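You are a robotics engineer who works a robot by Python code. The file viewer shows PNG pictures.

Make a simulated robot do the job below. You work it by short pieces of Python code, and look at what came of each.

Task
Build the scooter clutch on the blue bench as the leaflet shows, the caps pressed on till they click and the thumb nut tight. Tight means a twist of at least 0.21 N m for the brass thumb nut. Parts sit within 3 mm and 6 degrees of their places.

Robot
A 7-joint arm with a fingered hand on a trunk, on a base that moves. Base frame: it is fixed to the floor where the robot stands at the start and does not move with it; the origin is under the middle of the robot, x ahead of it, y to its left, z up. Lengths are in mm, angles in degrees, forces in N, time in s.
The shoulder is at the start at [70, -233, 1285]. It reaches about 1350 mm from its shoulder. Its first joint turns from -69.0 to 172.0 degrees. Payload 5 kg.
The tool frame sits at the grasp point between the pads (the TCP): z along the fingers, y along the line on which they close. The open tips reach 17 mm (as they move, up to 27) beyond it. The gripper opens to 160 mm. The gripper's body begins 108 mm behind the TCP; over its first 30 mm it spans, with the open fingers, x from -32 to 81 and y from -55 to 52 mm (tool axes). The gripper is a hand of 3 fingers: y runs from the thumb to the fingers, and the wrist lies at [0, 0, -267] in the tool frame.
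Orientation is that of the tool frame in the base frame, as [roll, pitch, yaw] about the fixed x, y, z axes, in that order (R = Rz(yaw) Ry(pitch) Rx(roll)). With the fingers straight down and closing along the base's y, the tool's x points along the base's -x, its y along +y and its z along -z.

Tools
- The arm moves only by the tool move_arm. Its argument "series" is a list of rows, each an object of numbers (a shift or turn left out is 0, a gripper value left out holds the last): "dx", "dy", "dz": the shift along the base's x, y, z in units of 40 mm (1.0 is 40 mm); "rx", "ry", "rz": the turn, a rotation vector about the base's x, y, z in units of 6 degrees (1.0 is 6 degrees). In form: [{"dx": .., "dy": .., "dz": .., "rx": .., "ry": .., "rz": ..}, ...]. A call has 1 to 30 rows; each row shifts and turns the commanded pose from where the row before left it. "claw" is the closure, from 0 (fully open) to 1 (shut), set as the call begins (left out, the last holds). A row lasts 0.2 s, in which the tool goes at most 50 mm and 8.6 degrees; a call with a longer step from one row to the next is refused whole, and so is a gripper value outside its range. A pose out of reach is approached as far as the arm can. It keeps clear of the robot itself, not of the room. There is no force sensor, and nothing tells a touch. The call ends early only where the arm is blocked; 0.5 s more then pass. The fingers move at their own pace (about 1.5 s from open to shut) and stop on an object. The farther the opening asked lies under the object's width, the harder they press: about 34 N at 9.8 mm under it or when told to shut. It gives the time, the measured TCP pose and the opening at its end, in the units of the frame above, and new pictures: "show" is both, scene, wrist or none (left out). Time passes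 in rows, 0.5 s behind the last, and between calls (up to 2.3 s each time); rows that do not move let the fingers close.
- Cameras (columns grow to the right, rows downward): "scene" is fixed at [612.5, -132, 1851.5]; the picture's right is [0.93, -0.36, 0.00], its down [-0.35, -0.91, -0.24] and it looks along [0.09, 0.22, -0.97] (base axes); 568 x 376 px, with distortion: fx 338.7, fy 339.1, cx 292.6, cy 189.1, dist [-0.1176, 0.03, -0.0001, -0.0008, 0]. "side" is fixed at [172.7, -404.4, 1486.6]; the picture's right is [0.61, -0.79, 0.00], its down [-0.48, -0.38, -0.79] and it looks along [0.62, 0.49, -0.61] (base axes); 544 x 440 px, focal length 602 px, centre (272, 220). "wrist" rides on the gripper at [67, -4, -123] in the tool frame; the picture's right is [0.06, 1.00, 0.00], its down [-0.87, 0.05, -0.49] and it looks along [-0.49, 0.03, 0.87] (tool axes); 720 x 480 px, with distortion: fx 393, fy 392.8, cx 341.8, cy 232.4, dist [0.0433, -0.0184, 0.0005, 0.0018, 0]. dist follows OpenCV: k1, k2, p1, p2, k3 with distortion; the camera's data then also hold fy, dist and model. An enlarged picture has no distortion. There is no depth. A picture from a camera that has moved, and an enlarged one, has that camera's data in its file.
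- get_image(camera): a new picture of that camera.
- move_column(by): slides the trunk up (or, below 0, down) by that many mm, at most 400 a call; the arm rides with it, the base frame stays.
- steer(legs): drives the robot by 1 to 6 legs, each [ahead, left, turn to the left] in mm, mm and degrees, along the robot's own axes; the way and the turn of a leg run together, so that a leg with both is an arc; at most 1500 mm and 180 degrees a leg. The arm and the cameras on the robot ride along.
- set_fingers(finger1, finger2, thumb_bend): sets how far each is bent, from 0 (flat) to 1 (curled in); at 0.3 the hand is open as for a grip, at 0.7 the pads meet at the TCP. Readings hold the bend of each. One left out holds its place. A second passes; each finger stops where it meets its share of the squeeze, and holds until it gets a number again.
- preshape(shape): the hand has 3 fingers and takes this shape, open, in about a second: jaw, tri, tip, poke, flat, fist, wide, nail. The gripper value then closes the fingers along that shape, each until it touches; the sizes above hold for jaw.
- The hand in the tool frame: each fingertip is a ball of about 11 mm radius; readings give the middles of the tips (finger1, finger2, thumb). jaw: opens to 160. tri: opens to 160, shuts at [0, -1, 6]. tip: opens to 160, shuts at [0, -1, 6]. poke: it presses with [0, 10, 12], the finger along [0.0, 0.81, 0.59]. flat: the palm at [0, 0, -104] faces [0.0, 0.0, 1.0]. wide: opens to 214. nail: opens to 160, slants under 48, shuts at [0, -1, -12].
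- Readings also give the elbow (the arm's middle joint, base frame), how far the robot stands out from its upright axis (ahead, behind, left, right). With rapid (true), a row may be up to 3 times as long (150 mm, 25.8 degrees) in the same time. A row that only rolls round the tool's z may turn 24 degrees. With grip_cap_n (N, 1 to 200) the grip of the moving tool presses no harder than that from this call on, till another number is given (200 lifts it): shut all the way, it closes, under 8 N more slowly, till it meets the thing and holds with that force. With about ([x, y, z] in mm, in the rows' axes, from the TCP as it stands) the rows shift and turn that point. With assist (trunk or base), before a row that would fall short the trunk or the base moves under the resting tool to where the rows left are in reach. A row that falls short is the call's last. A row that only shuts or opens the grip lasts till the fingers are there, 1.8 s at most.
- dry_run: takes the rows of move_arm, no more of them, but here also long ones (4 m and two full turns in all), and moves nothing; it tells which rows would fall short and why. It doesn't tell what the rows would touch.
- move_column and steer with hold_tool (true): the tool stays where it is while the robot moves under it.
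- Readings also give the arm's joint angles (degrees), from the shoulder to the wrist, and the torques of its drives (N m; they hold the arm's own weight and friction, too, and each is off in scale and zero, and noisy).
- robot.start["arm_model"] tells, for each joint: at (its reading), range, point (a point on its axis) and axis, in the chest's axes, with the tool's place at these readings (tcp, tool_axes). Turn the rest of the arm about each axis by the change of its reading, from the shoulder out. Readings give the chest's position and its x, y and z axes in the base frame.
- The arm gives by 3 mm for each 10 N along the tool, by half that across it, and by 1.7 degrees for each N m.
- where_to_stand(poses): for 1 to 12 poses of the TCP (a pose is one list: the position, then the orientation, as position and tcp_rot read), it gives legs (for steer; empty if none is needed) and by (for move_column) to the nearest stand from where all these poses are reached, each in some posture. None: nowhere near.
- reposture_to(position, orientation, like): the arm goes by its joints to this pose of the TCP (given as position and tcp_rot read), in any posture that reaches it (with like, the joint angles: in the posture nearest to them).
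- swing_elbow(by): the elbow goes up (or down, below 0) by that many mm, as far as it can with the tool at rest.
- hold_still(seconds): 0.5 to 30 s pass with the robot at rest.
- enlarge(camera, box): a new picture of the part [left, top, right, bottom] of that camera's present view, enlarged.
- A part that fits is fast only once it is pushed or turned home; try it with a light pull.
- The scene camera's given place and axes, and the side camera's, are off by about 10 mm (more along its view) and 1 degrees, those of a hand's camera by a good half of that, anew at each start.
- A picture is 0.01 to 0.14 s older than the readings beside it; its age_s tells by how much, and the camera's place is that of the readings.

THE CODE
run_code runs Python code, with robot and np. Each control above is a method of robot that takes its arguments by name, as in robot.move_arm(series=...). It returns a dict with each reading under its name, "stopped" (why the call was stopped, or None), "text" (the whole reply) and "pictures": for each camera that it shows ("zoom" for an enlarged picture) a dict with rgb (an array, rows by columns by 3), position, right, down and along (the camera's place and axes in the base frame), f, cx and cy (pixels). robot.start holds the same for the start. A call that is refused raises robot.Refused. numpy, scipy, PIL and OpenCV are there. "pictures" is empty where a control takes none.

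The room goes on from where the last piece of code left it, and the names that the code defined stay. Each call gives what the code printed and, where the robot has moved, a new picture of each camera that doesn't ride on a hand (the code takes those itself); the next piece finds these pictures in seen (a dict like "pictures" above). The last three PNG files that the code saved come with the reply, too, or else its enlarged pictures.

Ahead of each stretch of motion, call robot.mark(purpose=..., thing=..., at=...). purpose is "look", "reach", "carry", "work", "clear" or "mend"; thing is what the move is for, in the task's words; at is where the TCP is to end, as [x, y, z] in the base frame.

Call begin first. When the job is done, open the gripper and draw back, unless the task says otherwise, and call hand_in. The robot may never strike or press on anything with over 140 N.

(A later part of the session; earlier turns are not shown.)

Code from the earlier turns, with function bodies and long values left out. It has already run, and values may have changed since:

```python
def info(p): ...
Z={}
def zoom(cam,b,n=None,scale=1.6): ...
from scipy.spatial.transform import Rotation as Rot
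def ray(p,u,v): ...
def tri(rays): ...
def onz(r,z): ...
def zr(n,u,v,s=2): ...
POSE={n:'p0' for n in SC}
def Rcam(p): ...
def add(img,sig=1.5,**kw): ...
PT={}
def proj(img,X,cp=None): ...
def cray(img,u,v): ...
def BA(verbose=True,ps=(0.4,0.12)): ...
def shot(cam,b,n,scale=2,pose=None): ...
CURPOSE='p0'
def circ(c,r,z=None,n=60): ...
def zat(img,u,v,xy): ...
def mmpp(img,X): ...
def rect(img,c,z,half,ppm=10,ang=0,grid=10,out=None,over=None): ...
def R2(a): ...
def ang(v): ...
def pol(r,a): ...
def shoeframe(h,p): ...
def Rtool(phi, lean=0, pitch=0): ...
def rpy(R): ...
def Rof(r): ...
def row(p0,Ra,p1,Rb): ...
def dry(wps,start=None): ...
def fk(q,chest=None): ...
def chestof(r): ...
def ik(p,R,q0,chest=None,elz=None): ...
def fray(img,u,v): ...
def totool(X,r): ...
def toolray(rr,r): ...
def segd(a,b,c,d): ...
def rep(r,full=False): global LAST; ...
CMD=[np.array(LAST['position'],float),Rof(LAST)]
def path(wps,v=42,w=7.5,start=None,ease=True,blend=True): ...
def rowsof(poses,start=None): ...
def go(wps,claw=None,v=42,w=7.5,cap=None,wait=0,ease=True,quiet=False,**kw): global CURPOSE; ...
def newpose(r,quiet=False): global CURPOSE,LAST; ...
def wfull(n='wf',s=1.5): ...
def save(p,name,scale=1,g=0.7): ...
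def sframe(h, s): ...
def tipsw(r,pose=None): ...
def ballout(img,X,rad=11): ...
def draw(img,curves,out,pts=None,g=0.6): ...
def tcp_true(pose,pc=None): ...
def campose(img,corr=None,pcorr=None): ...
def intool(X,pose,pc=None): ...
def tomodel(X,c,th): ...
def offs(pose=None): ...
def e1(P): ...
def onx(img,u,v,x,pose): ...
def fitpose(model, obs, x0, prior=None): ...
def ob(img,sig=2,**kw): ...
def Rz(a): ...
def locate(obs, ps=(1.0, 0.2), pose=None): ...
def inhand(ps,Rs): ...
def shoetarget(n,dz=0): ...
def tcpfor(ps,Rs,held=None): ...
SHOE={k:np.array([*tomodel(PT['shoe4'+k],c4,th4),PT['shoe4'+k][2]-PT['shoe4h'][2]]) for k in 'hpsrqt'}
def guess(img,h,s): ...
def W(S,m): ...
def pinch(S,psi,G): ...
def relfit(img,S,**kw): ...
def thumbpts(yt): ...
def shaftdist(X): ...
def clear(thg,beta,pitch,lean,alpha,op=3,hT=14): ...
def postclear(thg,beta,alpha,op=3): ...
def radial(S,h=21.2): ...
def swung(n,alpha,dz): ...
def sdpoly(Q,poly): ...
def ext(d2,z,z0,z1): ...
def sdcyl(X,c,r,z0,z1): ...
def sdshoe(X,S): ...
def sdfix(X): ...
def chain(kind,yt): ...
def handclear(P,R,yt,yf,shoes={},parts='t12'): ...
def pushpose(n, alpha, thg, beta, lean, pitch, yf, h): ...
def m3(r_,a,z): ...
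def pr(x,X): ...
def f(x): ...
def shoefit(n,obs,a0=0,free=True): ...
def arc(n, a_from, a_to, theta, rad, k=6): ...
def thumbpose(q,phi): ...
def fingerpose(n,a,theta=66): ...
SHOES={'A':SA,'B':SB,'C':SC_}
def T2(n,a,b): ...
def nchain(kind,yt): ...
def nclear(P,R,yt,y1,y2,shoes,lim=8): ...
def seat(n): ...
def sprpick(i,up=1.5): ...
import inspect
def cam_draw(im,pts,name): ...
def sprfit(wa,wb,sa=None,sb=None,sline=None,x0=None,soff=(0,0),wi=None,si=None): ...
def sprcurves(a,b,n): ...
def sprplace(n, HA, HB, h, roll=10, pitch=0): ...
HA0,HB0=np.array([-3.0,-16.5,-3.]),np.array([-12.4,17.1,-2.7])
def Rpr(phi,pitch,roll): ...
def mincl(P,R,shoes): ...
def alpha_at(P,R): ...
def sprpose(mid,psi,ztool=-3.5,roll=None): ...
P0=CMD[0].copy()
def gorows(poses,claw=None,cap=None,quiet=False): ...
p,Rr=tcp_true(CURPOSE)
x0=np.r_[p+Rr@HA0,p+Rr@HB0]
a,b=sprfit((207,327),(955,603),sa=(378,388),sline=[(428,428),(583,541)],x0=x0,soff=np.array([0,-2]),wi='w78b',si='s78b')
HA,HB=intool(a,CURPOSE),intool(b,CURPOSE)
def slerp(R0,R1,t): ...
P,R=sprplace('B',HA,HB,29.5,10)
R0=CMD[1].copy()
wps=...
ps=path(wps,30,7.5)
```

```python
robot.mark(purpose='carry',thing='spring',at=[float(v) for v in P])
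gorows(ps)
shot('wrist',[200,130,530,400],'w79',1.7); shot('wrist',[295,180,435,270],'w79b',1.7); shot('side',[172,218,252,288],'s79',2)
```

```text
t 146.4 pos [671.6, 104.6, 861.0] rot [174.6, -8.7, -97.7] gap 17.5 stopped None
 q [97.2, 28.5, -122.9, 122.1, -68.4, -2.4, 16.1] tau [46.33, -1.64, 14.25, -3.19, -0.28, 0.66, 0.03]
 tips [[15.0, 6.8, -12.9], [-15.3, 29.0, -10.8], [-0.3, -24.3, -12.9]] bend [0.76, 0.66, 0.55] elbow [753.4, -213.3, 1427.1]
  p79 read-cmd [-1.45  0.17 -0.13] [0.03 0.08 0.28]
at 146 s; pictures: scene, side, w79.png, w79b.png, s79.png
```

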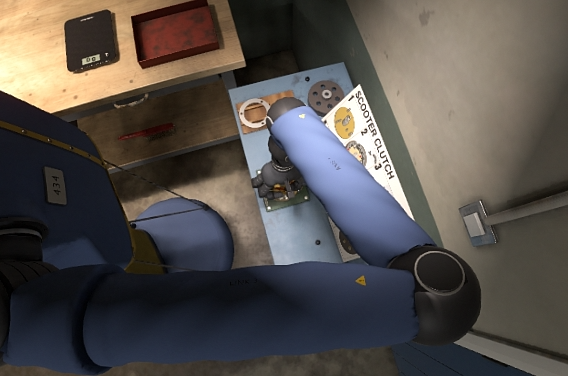

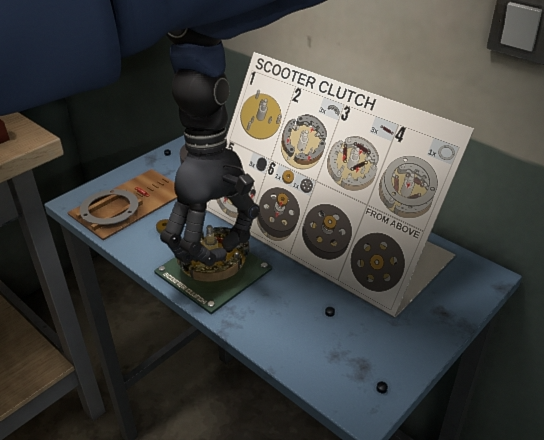

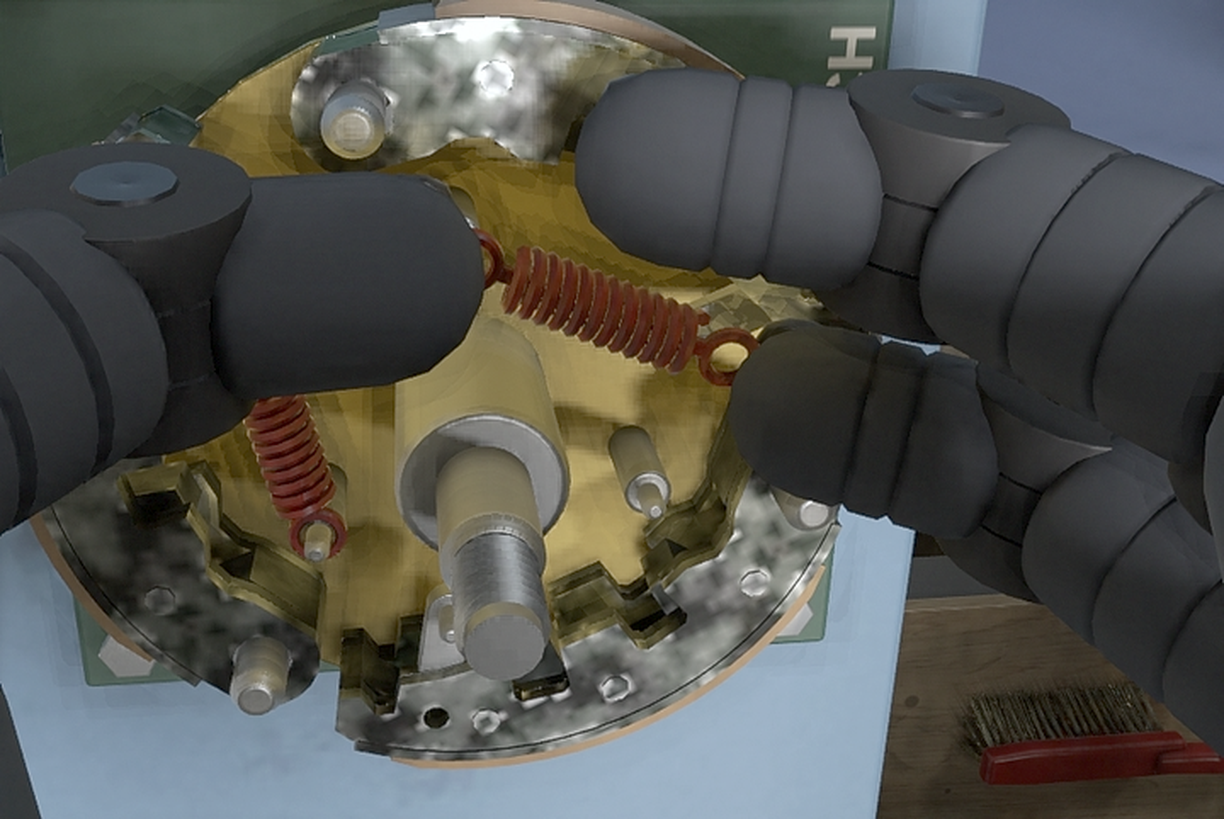

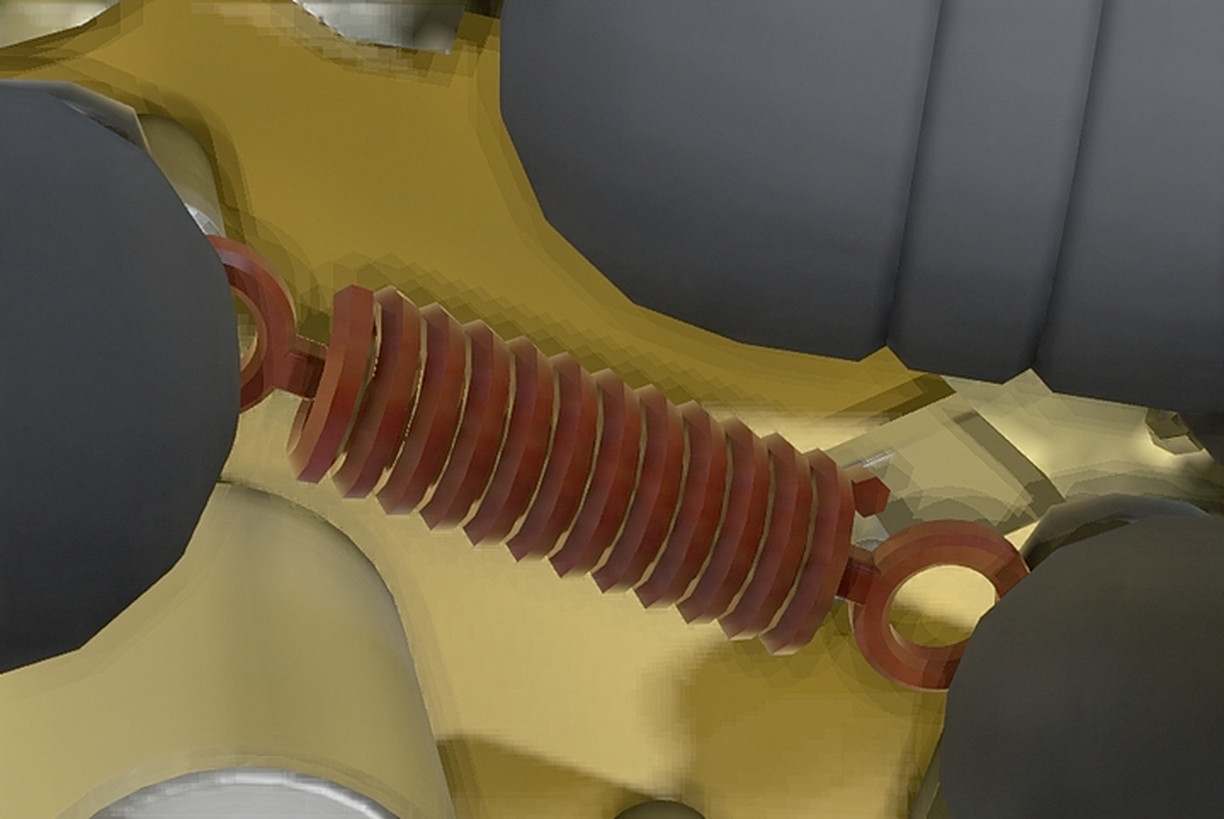

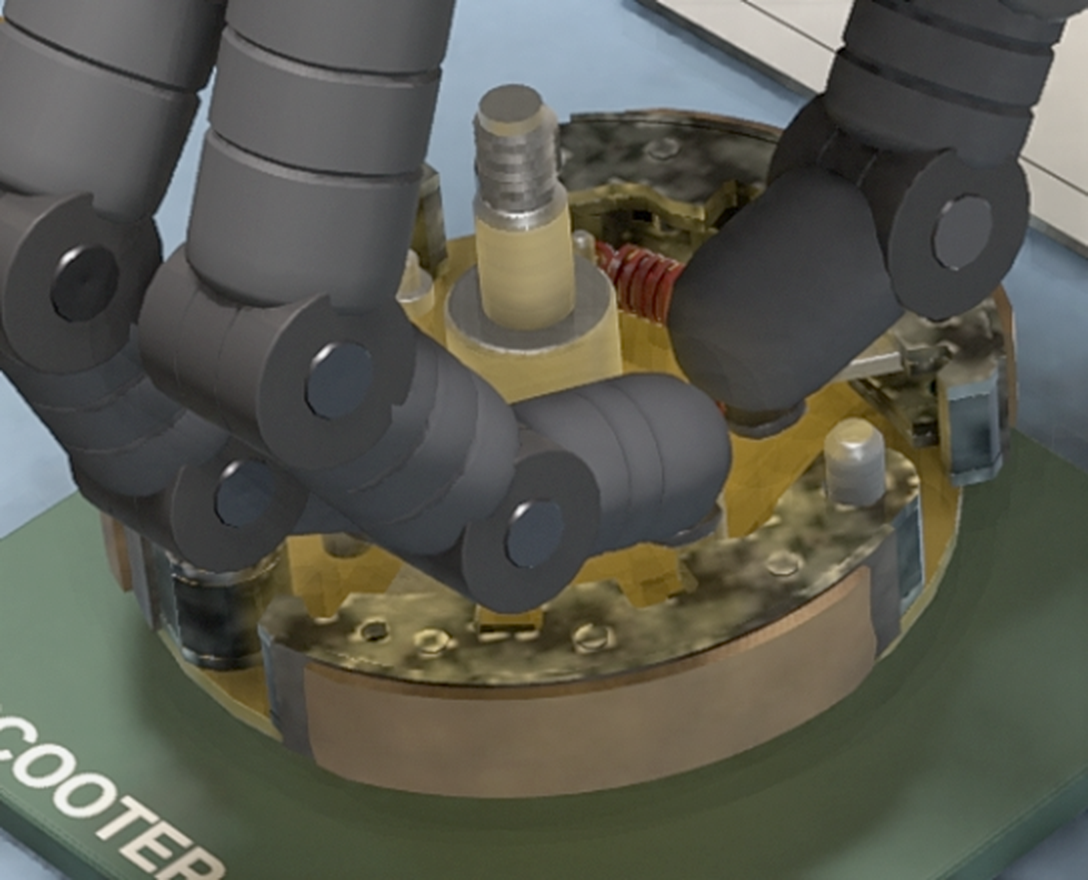

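```python
S=SHOES['B']; PT['tabB']=S[0]+S[1]@SHOE['p']
locate(ob('w79',2,pinB=(351,131),postC=(316,552),postA=(655,510),shaft=(504,647),pinC=(255,700),pinA=(813,513)))
p,Rr=tcp_true(CURPOSE)
def ontool(im,uv,zt):
    o_,d_=cray(im,*uv) if True else None
    p,Rr=tcp_true(POSE[im]); ot=Rr.T@(o_-p); dt=Rr.T@d_; s=(zt-ot[2])/dt[2]; return ot+s*dt
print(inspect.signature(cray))
for za,zb in ((-4.2,-3.0),(-3.2,-2.6),(-2.5,-2)):
    A_,B_=ontool('w79b',(198,325),za),ontool('w79b',(945,605),zb)
    print(A_,B_,np.linalg.norm(A_-B_),'a-post',p+Rr@A_-PT['postB'],'b-tab',p+Rr@B_-PT['tabB'])
A_,B_=ontool('w68b',(192,321),-2.96),ontool('w68b',(975,561),-2.94); print('spring3',np.linalg.norm(A_-B_))
draw('w79b',[circ(PT['postB']-[0,0,5.3],3.6),circ(PT['postB']-[0,0,19.8],3.6),circ(PT['tabB']-[0,0,5.5],1.7)],'o1.png',pts=[PT['postB'],PT['tabB']])
```

```text
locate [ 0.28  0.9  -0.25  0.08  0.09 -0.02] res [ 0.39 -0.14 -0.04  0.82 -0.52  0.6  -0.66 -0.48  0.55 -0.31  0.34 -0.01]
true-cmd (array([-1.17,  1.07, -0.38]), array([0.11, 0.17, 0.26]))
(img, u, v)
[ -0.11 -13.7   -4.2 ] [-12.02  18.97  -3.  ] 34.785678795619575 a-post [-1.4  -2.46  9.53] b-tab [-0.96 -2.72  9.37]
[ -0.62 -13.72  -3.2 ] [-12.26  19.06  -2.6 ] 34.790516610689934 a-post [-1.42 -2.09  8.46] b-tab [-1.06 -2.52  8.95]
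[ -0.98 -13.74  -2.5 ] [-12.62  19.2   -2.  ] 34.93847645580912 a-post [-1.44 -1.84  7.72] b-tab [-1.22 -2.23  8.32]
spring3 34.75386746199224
at 146 s; pictures: o1.png
```

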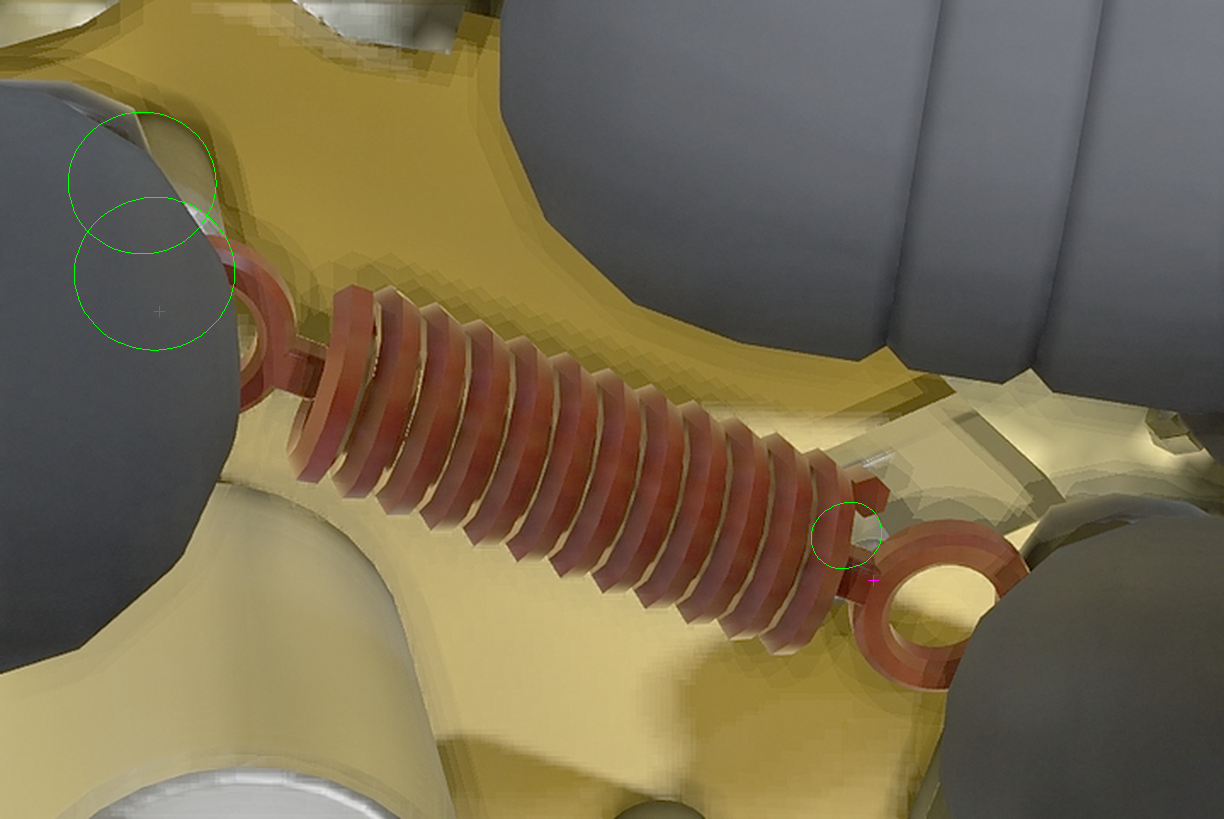

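```python
for im in ['w65','w67b','w68b','w69b','w75','w78','w78b','w79','w79b']:
    o_,d_=cray(im,600,400); p_,R_=tcp_true(POSE[im]); print(im,R_.T@(o_-p_),R_.T@d_, Z[im].get('age_s'))
```

```text
w65 [  60.53  -10.08 -129.8 ] [-0.49  0.09  0.86] 0.104
w67b [  62.56  -10.76 -129.96] [-0.45  0.09  0.89] 0.105
w68b [  62.27  -10.39 -129.24] [-0.45  0.1   0.89] 0.109
w69b [  62.72  -11.56 -129.8 ] [-0.45  0.09  0.89] 0.098
w75 [  62.11  -10.93 -128.98] [-0.5   0.09  0.86] 0.123
w78 [  60.12  -10.29 -129.5 ] [-0.5   0.09  0.86] 0.104
w78b [  60.12  -10.29 -129.5 ] [-0.47  0.09  0.88] 0.104
w79 [  64.13  -10.34 -129.42] [-0.55  0.09  0.83] 0.102
w79b [  64.13  -10.34 -129.42] [-0.47  0.09  0.88] 0.102
at 146 s; pictures: none, as the robot has not moved
```

```python
CAMT=np.array([62.0,-10.5,-129.5])
def tcp_cam(im):
    o_,_=campose(im); p_,R_=tcp_true(POSE[im]); return o_-R_@CAMT,R_
def ontool(im,uv,zt):
    o_,d_=cray(im,*uv); p,Rr=tcp_cam(im); ot=Rr.T@(o_-p); dt=Rr.T@d_; s=(zt-ot[2])/dt[2]; return ot+s*dt
HA,HB=ontool('w79b',(198,325),-3.3),ontool('w79b',(945,605),-2.7); p,Rr=tcp_cam('w79b')
ea,eb=p+Rr@HA-PT['postB'],p+Rr@HB-PT['tabB']; print(HA,HB,ea,eb)
e=(ea+eb)/2; print(nclear(p-e,Rr,-24,6.8,28,SHOES,2),nclear(p-e,Rr,-28,30,31,SHOES,2))
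Pc=CMD[0]-e
robot.mark(purpose='carry',thing='spring',at=[float(v) for v in Pc])
go([(Pc+[0,0,4],CMD[1]),(Pc,CMD[1])],v=3)
shot('wrist',[200,130,530,400],'w80',1.7); shot('wrist',[295,180,435,270],'w80b',1.7); shot('side',[192,238,232,272],'s80',2)
```

```text
[ -2.75 -13.88  -3.3 ] [-14.38  18.9   -2.7 ] [-1.42 -2.1   8.49] [-1.06 -2.54  8.98]
{'t': {'post': 1.0, 'pin': 0.8, 'shoeB': 1.1, 'shoeC': 1.1}, '1': {}, '2': {'shoeB': 0.6}} {'t': {'pin': 0.7, 'shoeB': 0.1, 'shoeC': 0.9}, '1': {}, '2': {'shoeB': 1.7}}
t 147.6 pos [673.4, 106.1, 853.2] rot [174.6, -8.7, -97.7] gap 17.6 stopped None
 q [96.4, 28.1, -123.0, 121.4, -68.2, -2.9, 15.8] tau [46.29, -1.98, 14.6, -3.75, -0.07, 0.26, 0.06]
 tips [[15.0, 6.8, -12.9], [-14.4, 28.1, -11.4], [-0.3, -24.3, -12.9]] bend [0.76, 0.66, 0.54] elbow [754.1, -211.2, 1421.7]
  p80 read-cmd [-0.89 -0.64  0.8 ] [0.03 0.08 0.28]
at 148 s; pictures: scene, side, w80.png, w80b.png, s80.png
```

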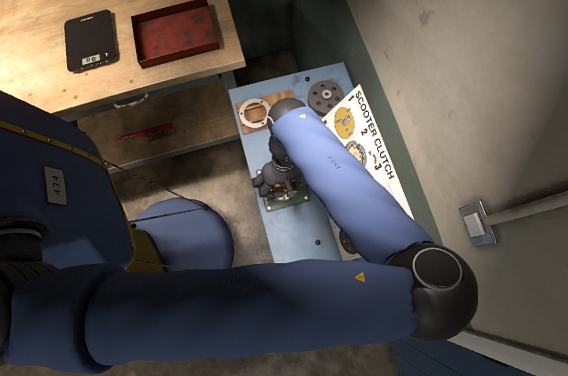

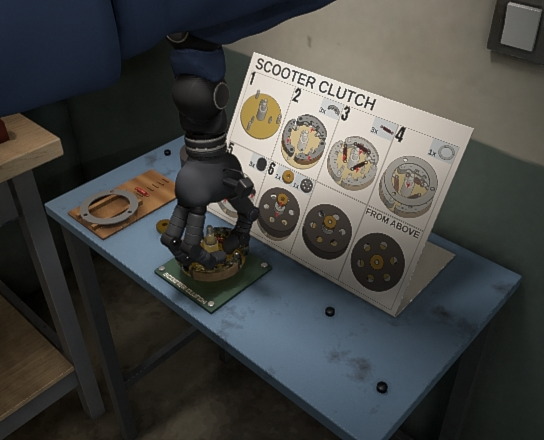

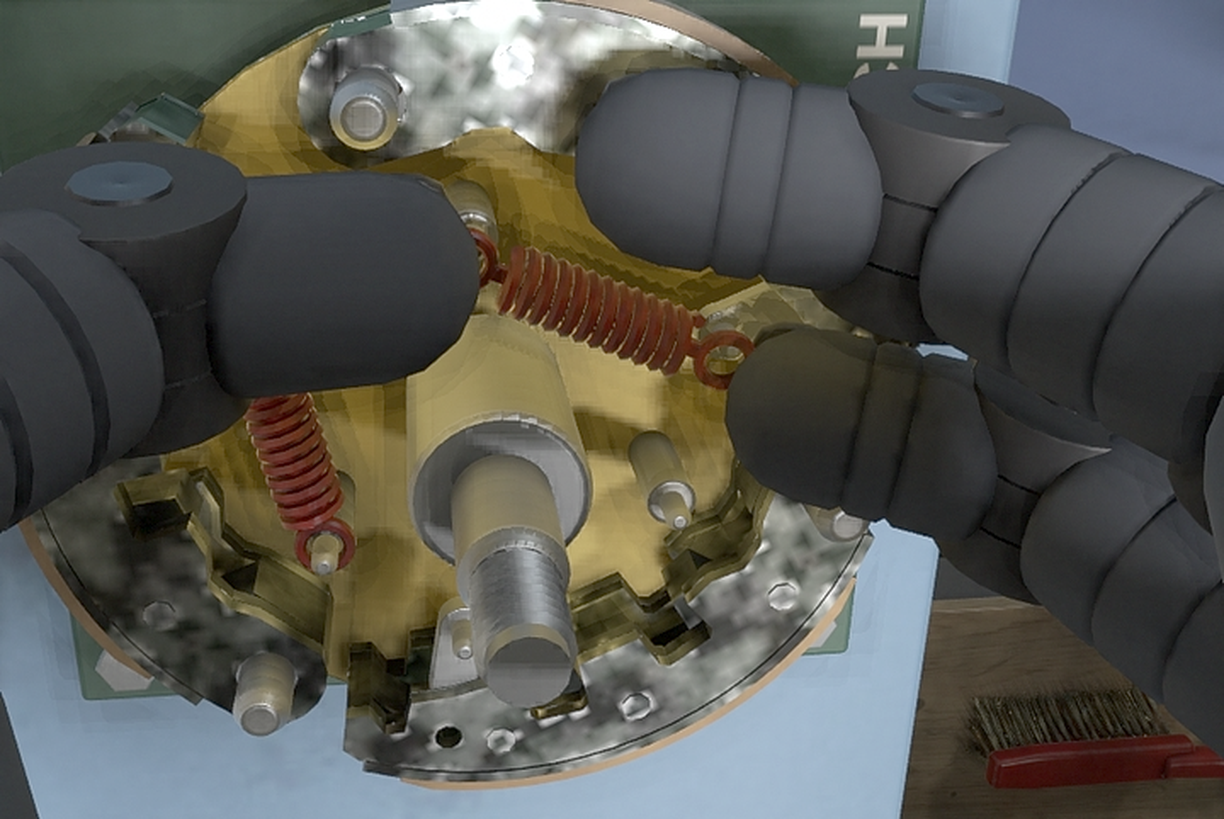

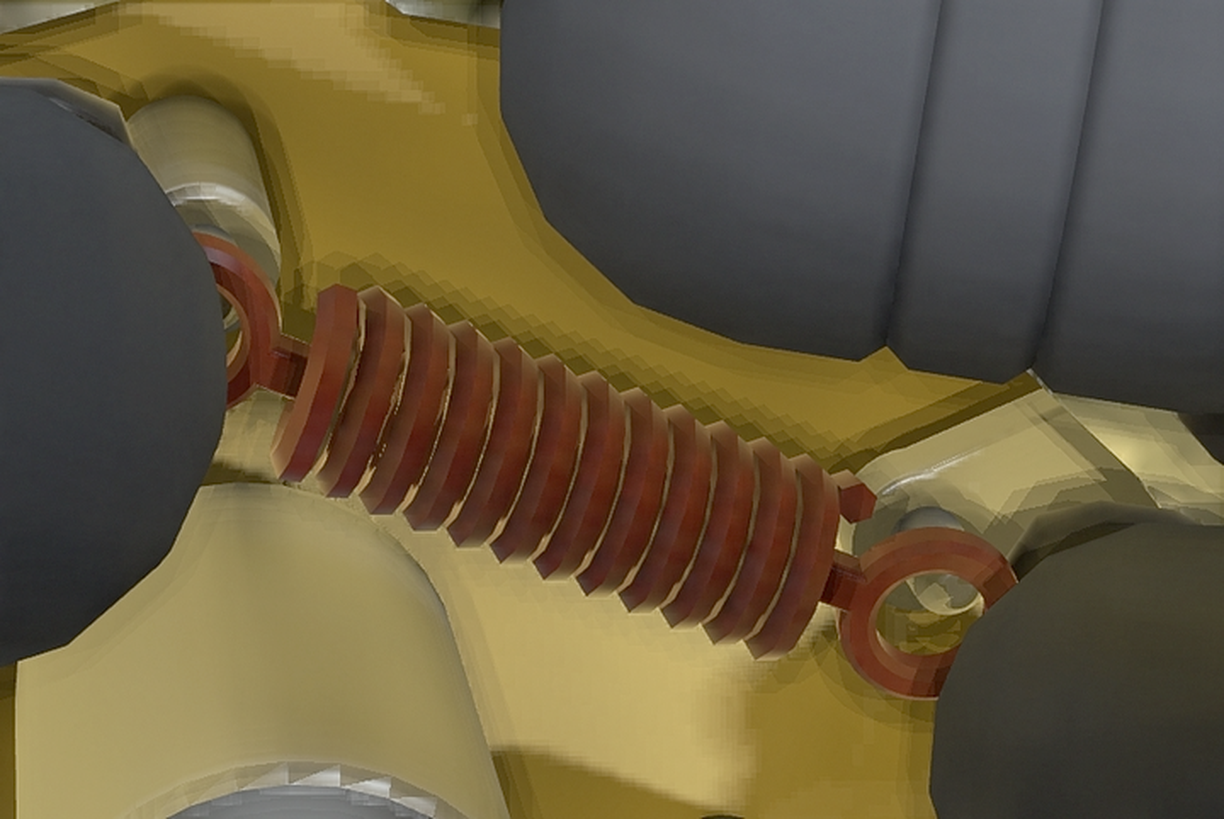

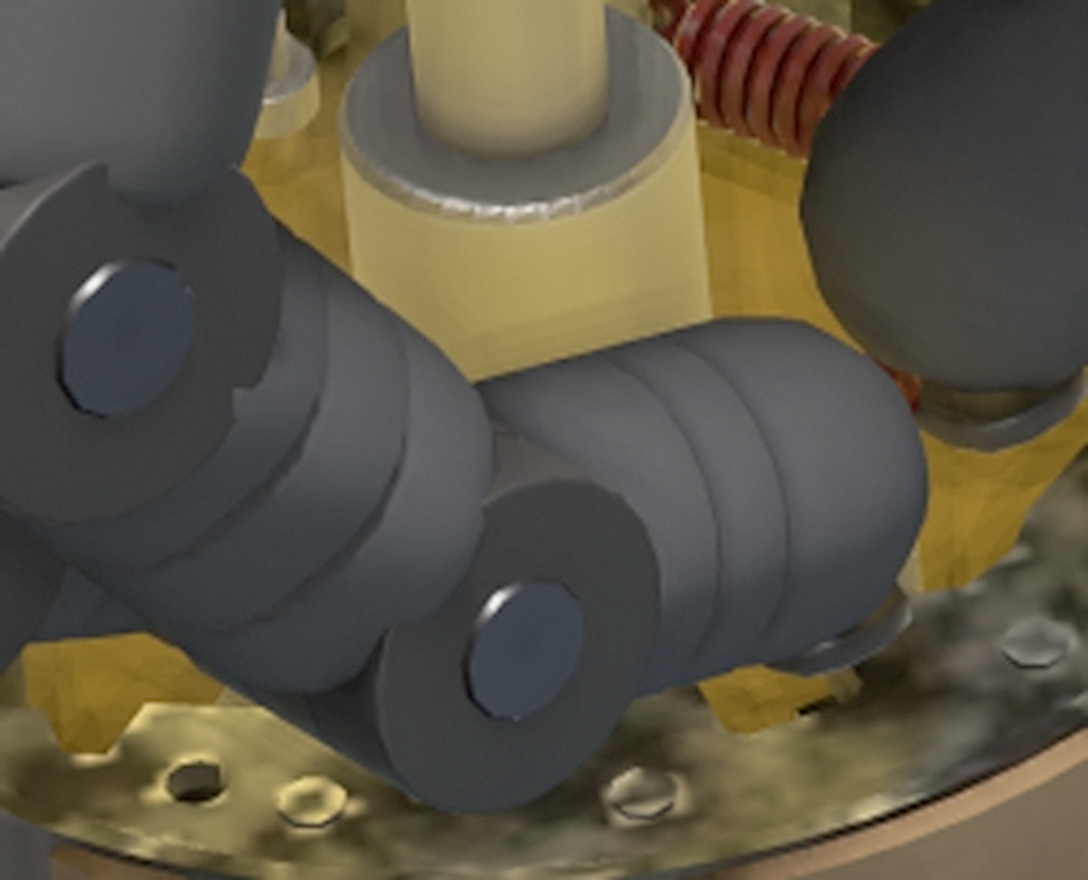

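```python
locate(ob('w80',2,pinB=(362,120),postC=(324,568),postA=(680,523),shaft=(529,672),pinC=(259,720),pinA=(849,526)))
print('tab proj',proj('w80b',PT['tabB']),'obs (948,586)')
p,Rr=tcp_cam('w80b')
for za,zb in ((-4,-3.4),(-3.3,-2.7),(-2.6,-2.0)):
    HA,HB=ontool('w80b',(183,321),za),ontool('w80b',(930,613),zb)
    ea,eb=p+Rr@HA-PT['postB'],p+Rr@HB-PT['tabB']; print(HA,HB,np.linalg.norm(HA-HB),ea,eb)
print(nclear(p,Rr,-24.5,6.8,27.5,SHOES,3), p-CMD[0])
draw('w80b',[circ(PT['postB']-[0,0,5.3],3.6),circ(PT['postB']-[0,0,19.8],3.6),circ(PT['postB']-[0,0,1.2],1.7),circ(PT['tabB']-[0,0,5.5],1.7),circ(PT['tabB']-[0,0,1.2],1.7)],'o1.png',pts=[PT['postB'],PT['tabB']])
```

```text
locate [-0.22 -0.48 -0.31  0.03 -0.02 -0.03] res [ 0.93 -0.34 -0.34 -0.09 -0.26 -0.05 -0.5   0.06  0.5   0.82 -0.2  -0.46]
true-cmd (array([-1.11, -1.12,  0.49]), array([0.06, 0.06, 0.26]))
tab proj [959.98 589.45] obs (948,586)
[ -2.07 -14.05  -4.  ] [-14.21  18.6   -3.4 ] 34.833193158680984 [1.14 0.24 1.1 ] [1.7  0.29 1.43]
[ -2.42 -14.07  -3.3 ] [-14.63  18.76  -2.7 ] 35.025995905583194 [1.13 0.49 0.36] [1.52 0.63 0.69]
[ -2.78 -14.08  -2.6 ] [-15.05  18.92  -2.  ] 35.21879903871534 [ 1.11  0.75 -0.39] [ 1.34  0.97 -0.05]
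{'t': {'post': 2.5, 'pin': 1.6, 'shoeB': 1.8, 'shoeC': 1.7}, '1': {'shoeB': 2.6}, '2': {'shoeB': -0.7}} [-0.44 -0.39  0.42]
at 148 s; pictures: o1.png
```

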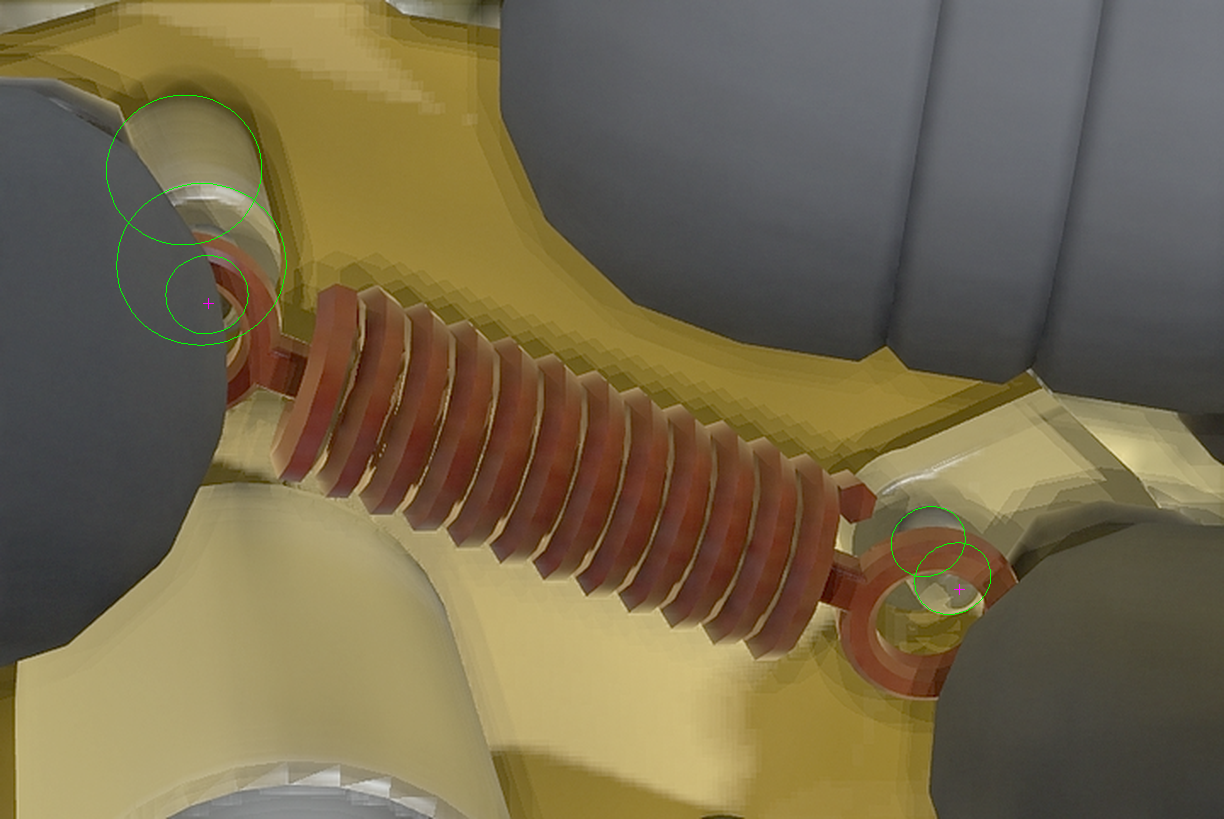

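```python
go([(CMD[0]+[-1.1,-0.35,-0.4],CMD[1]),(CMD[0]+[-1.1,-0.35,-1.8],CMD[1])],v=1.3,ease=False,wait=1)
shot('wrist',[200,130,530,400],'w81',1.7); shot('wrist',[295,180,435,270],'w81b',1.7)
```

```text
t 148.5 pos [672.3, 106.9, 851.8] rot [174.6, -8.7, -97.7] gap 17.6 stopped None
 q [96.3, 28.1, -123.1, 121.5, -68.1, -3.1, 15.9] tau [46.75, -1.7, 14.52, -2.49, -0.36, 0.69, 0.01]
 tips [[15.0, 6.8, -12.9], [-14.7, 27.0, -11.6], [-0.2, -25.6, -13.2]] bend [0.76, 0.66, 0.54] elbow [756.1, -206.7, 1418.7]
  p81 read-cmd [-0.89  0.51  1.2 ] [0.03 0.08 0.28]
at 149 s; pictures: scene, side, w81.png, w81b.png
```

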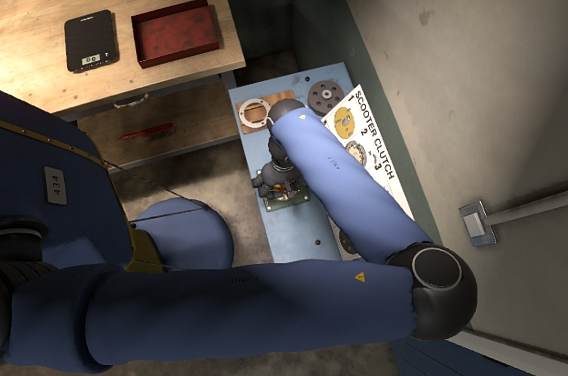

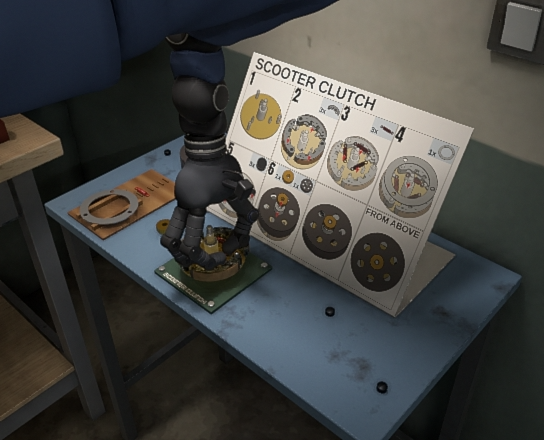

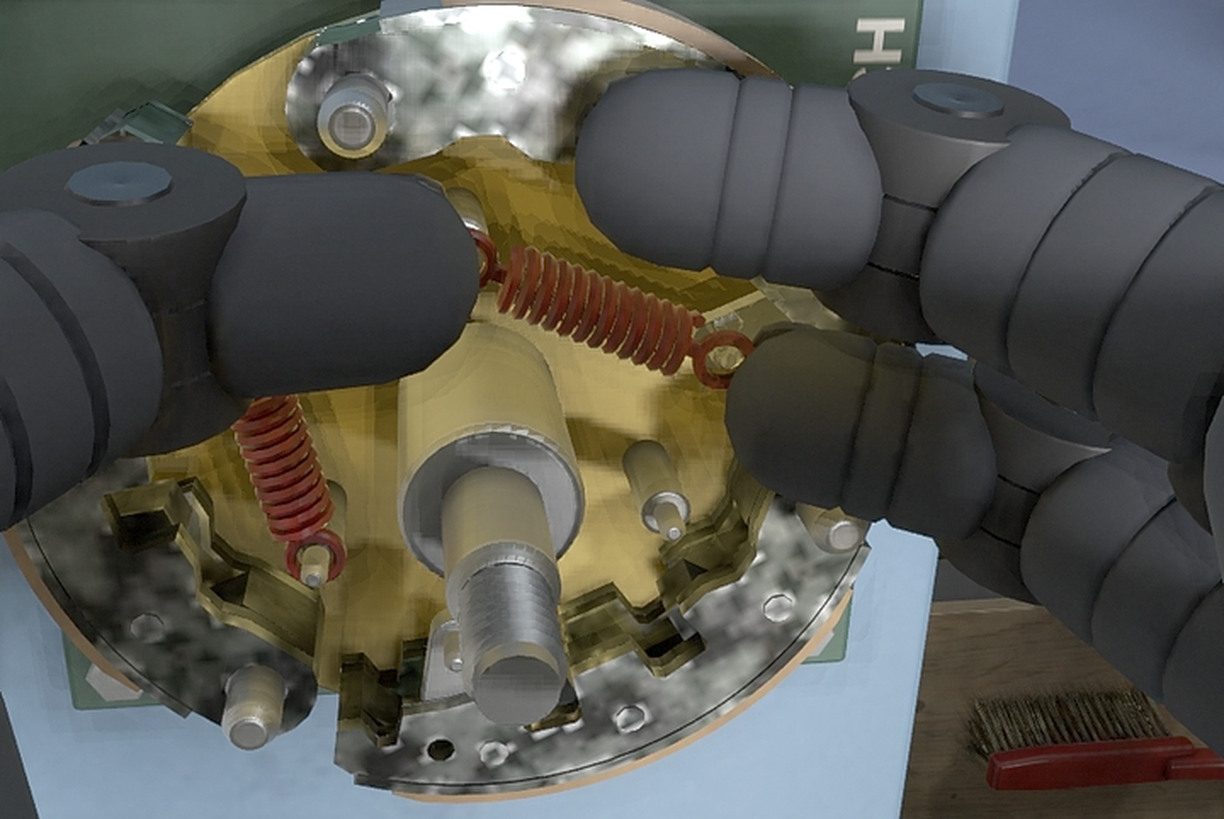

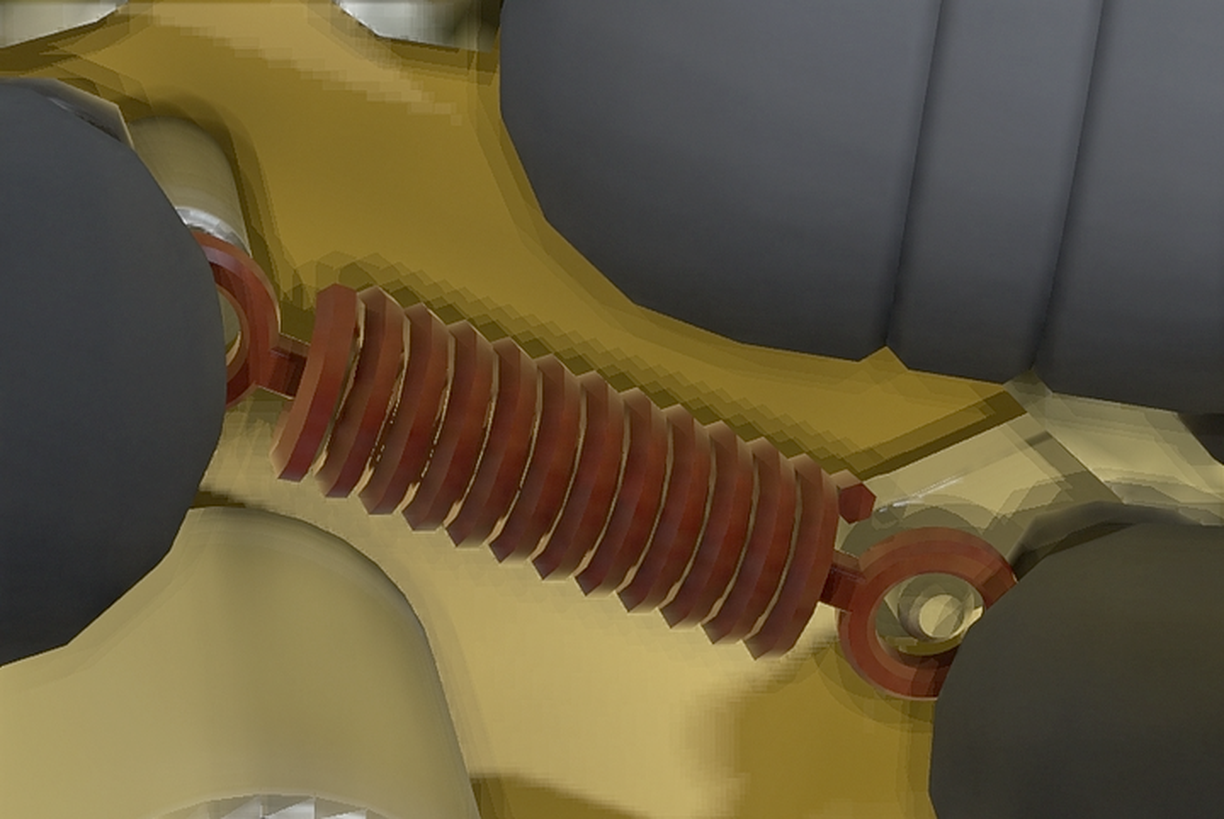

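```python
robot.mark(purpose='clear',thing='spring',at=[float(v) for v in CMD[0]])
go([],claw=1-35/160,wait=1)
shot('wrist',[200,130,530,400],'w82',1.7)
```

```text
t 150.0 pos [672.1, 106.9, 851.8] rot [174.6, -8.7, -97.7] gap 35.9 stopped None
 q [96.3, 28.1, -123.1, 121.5, -68.1, -3.1, 15.9] tau [46.48, -1.01, 14.55, -3.24, -0.34, 0.55, 0.02]
 tips [[15.1, 27.5, -12.0], [-14.6, 28.1, -12.2], [-0.1, -29.8, -12.7]] bend [0.66, 0.66, 0.51] elbow [756.1, -206.7, 1418.7]
  p82 read-cmd [-1.09  0.51  1.2 ] [0.03 0.08 0.28]
at 150 s; pictures: scene, side, w82.png
```

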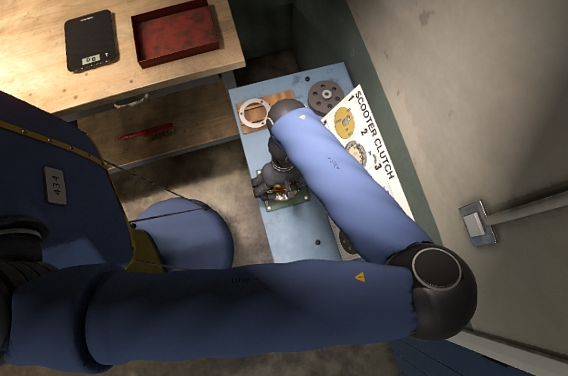

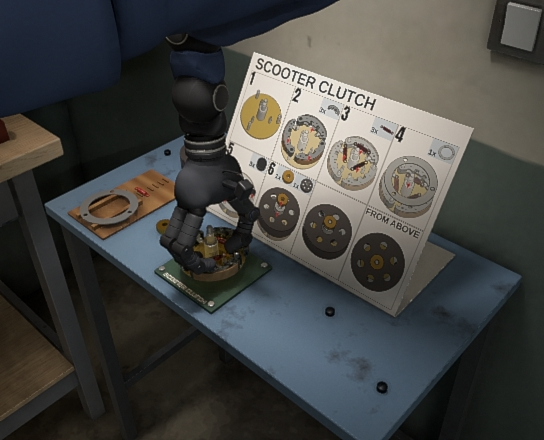

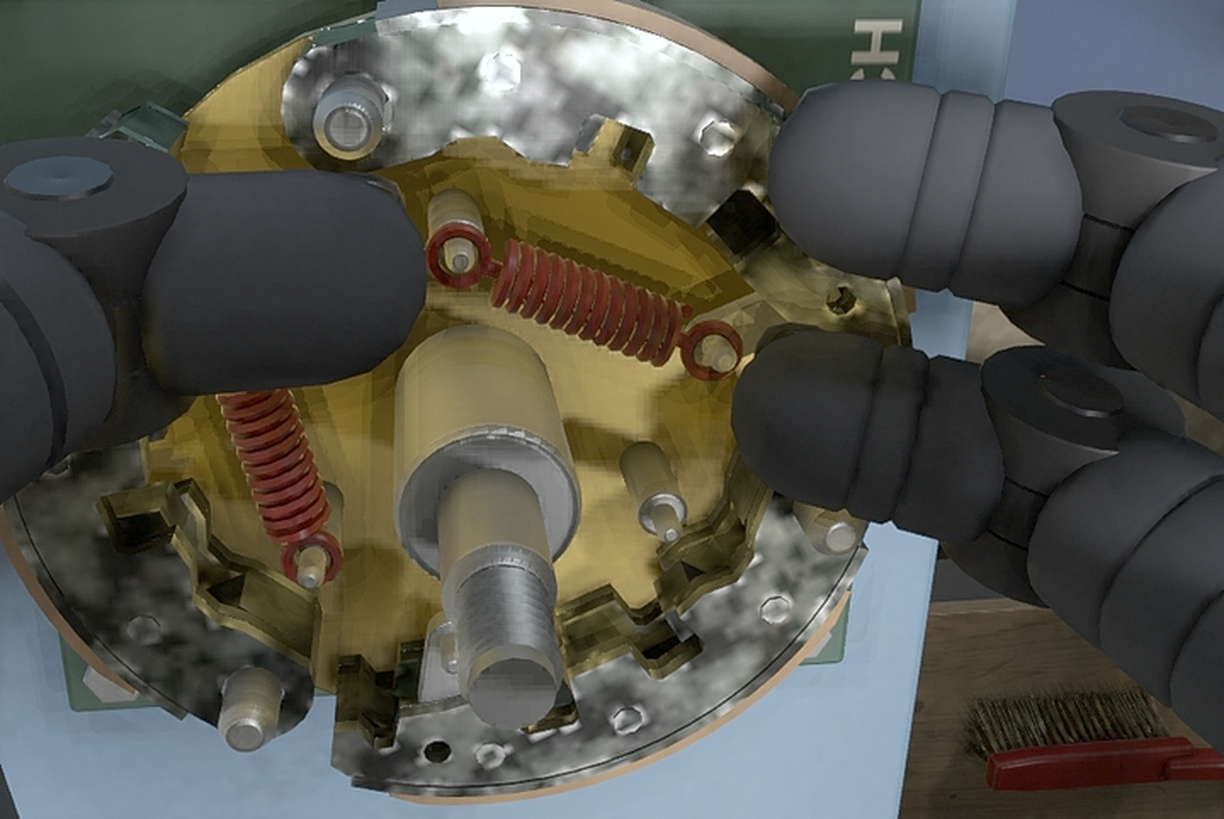

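```python
for uv in [(162,675),(232,690),(592,790),(662,805)]: print(onz('w75',*uv,817.5), onz('w75',*uv,806.1))
P,R=sprpick(1,1.0); print(P)
for k,y in (('t',-34.5),('2',33)):
    C,Rr_=nchain(k,y); X=P+C@R.T; m=X[:,2]-Rr_<822; print(k,'west extent low',(X[m,0]-Rr_[m]).min(), X[m,1].min(),X[m,1].max())
P0=CMD[0].copy(); R0=CMD[1].copy()
wps=[(P0+[0,0,8],R0),(P0+[-1,-1,25],R0),(P0+[-1,0,56],slerp(R0,R,0.05))]
robot.mark(purpose='clear',thing='spring',at=[float(v) for v in wps[-1][0]])
go(wps,v=16)
shot('side',[172,218,252,288],'s83',2)
```

```text
Traceback (most recent call last):
  File "code125", line 2, in <module>
    for uv in [(162,675),(232,690),(592,790),(662,805)]: print(onz('w75',*uv,817.5), onz('w75',*uv,806.1))
                                                               ~~~^^^^^^^^^^^^^^^^^
TypeError: onz() takes 2 positional arguments but 4 were given
at 150 s; pictures: none, as the robot has not moved
```

```python
for uv in [(162,675),(232,690),(592,790),(662,805)]: print(onz(cray('w75',*uv),817.5))
P,R=sprpick(1,1.0); print(P)
for k,y in (('t',-34.5),('2',33)):
    C,Rr_=nchain(k,y); X=P+C@R.T; m=X[:,2]-Rr_<822; print(k,'west extent low',(X[m,0]-Rr_[m]).min(), X[m,1].min(),X[m,1].max())
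```

```text
[751.8  420.08 817.5 ]
[751.62 413.   817.5 ]
[747.88 374.08 817.5 ]
[747.66 366.25 817.5 ]
[773.15 391.21 808.36]
t west extent low 744.1083958990188 417.72565227138836 462.46068996424
2 west extent low 752.2620748241802 320.00359368145183 363.2865078764718
at 150 s; pictures: none, as the robot has not moved
```

```python
P0=CMD[0].copy(); R0=CMD[1].copy()
wps=[(P0+[0,0,8],R0),(P0+[-1,-1,25],R0),(P0+[0,3,58],slerp(R0,R,0.06))]
robot.mark(purpose='clear',thing='spring',at=[float(v) for v in wps[-1][0]])
go(wps,v=18)
wps=[(np.array([690,175,920.]),slerp(R0,R,0.35)),(np.array([752,335,885.]),slerp(R0,R,0.9)),(P+[0,-3,36],R),(P+[0.5,0,9],R)]
robot.mark(purpose='reach',thing='spring',at=[float(v) for v in P])
go(wps,claw=1-45/160,v=40,w=8)
shot('wrist',[200,130,530,350],'w84',1.7); shot('side',[172,218,252,288],'s84',2)
```

```text
t 151.7 pos [671.8, 111.6, 909.1] rot [175.1, -8.5, -91.7] gap 36.1 stopped None
 q [100.9, 28.1, -121.2, 125.0, -70.6, 0.0, 13.0] tau [46.21, -2.59, 14.78, -3.71, -0.48, 0.61, -0.01]
 tips [[15.1, 27.5, -12.0], [-14.6, 28.1, -12.2], [-0.1, -29.8, -12.7]] bend [0.66, 0.66, 0.51] elbow [751.8, -210.0, 1461.4]
  p83 read-cmd [-1.39  2.21  0.5 ] [ 0.11 -0.26 -0.22]
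t 155.8 pos [773.7, 392.4, 817.9] rot [177.5, -9.4, 11.4] gap 47.2 stopped None
 q [96.8, 0.2, -125.7, 99.9, -57.2, -8.5, -85.3] tau [51.53, 1.18, 14.96, -5.67, -0.01, -0.08, 0.03]
 tips [[15.4, 33.2, -12.0], [-14.4, 33.1, -12.0], [-0.3, -35.3, -13.4]] bend [0.63, 0.63, 0.47] elbow [773.3, 61.1, 1427.6]
  p84 read-cmd [0.05 1.19 0.54] [0.23 0.26 0.15]
at 156 s; pictures: scene, side, w84.png, s84.png
```

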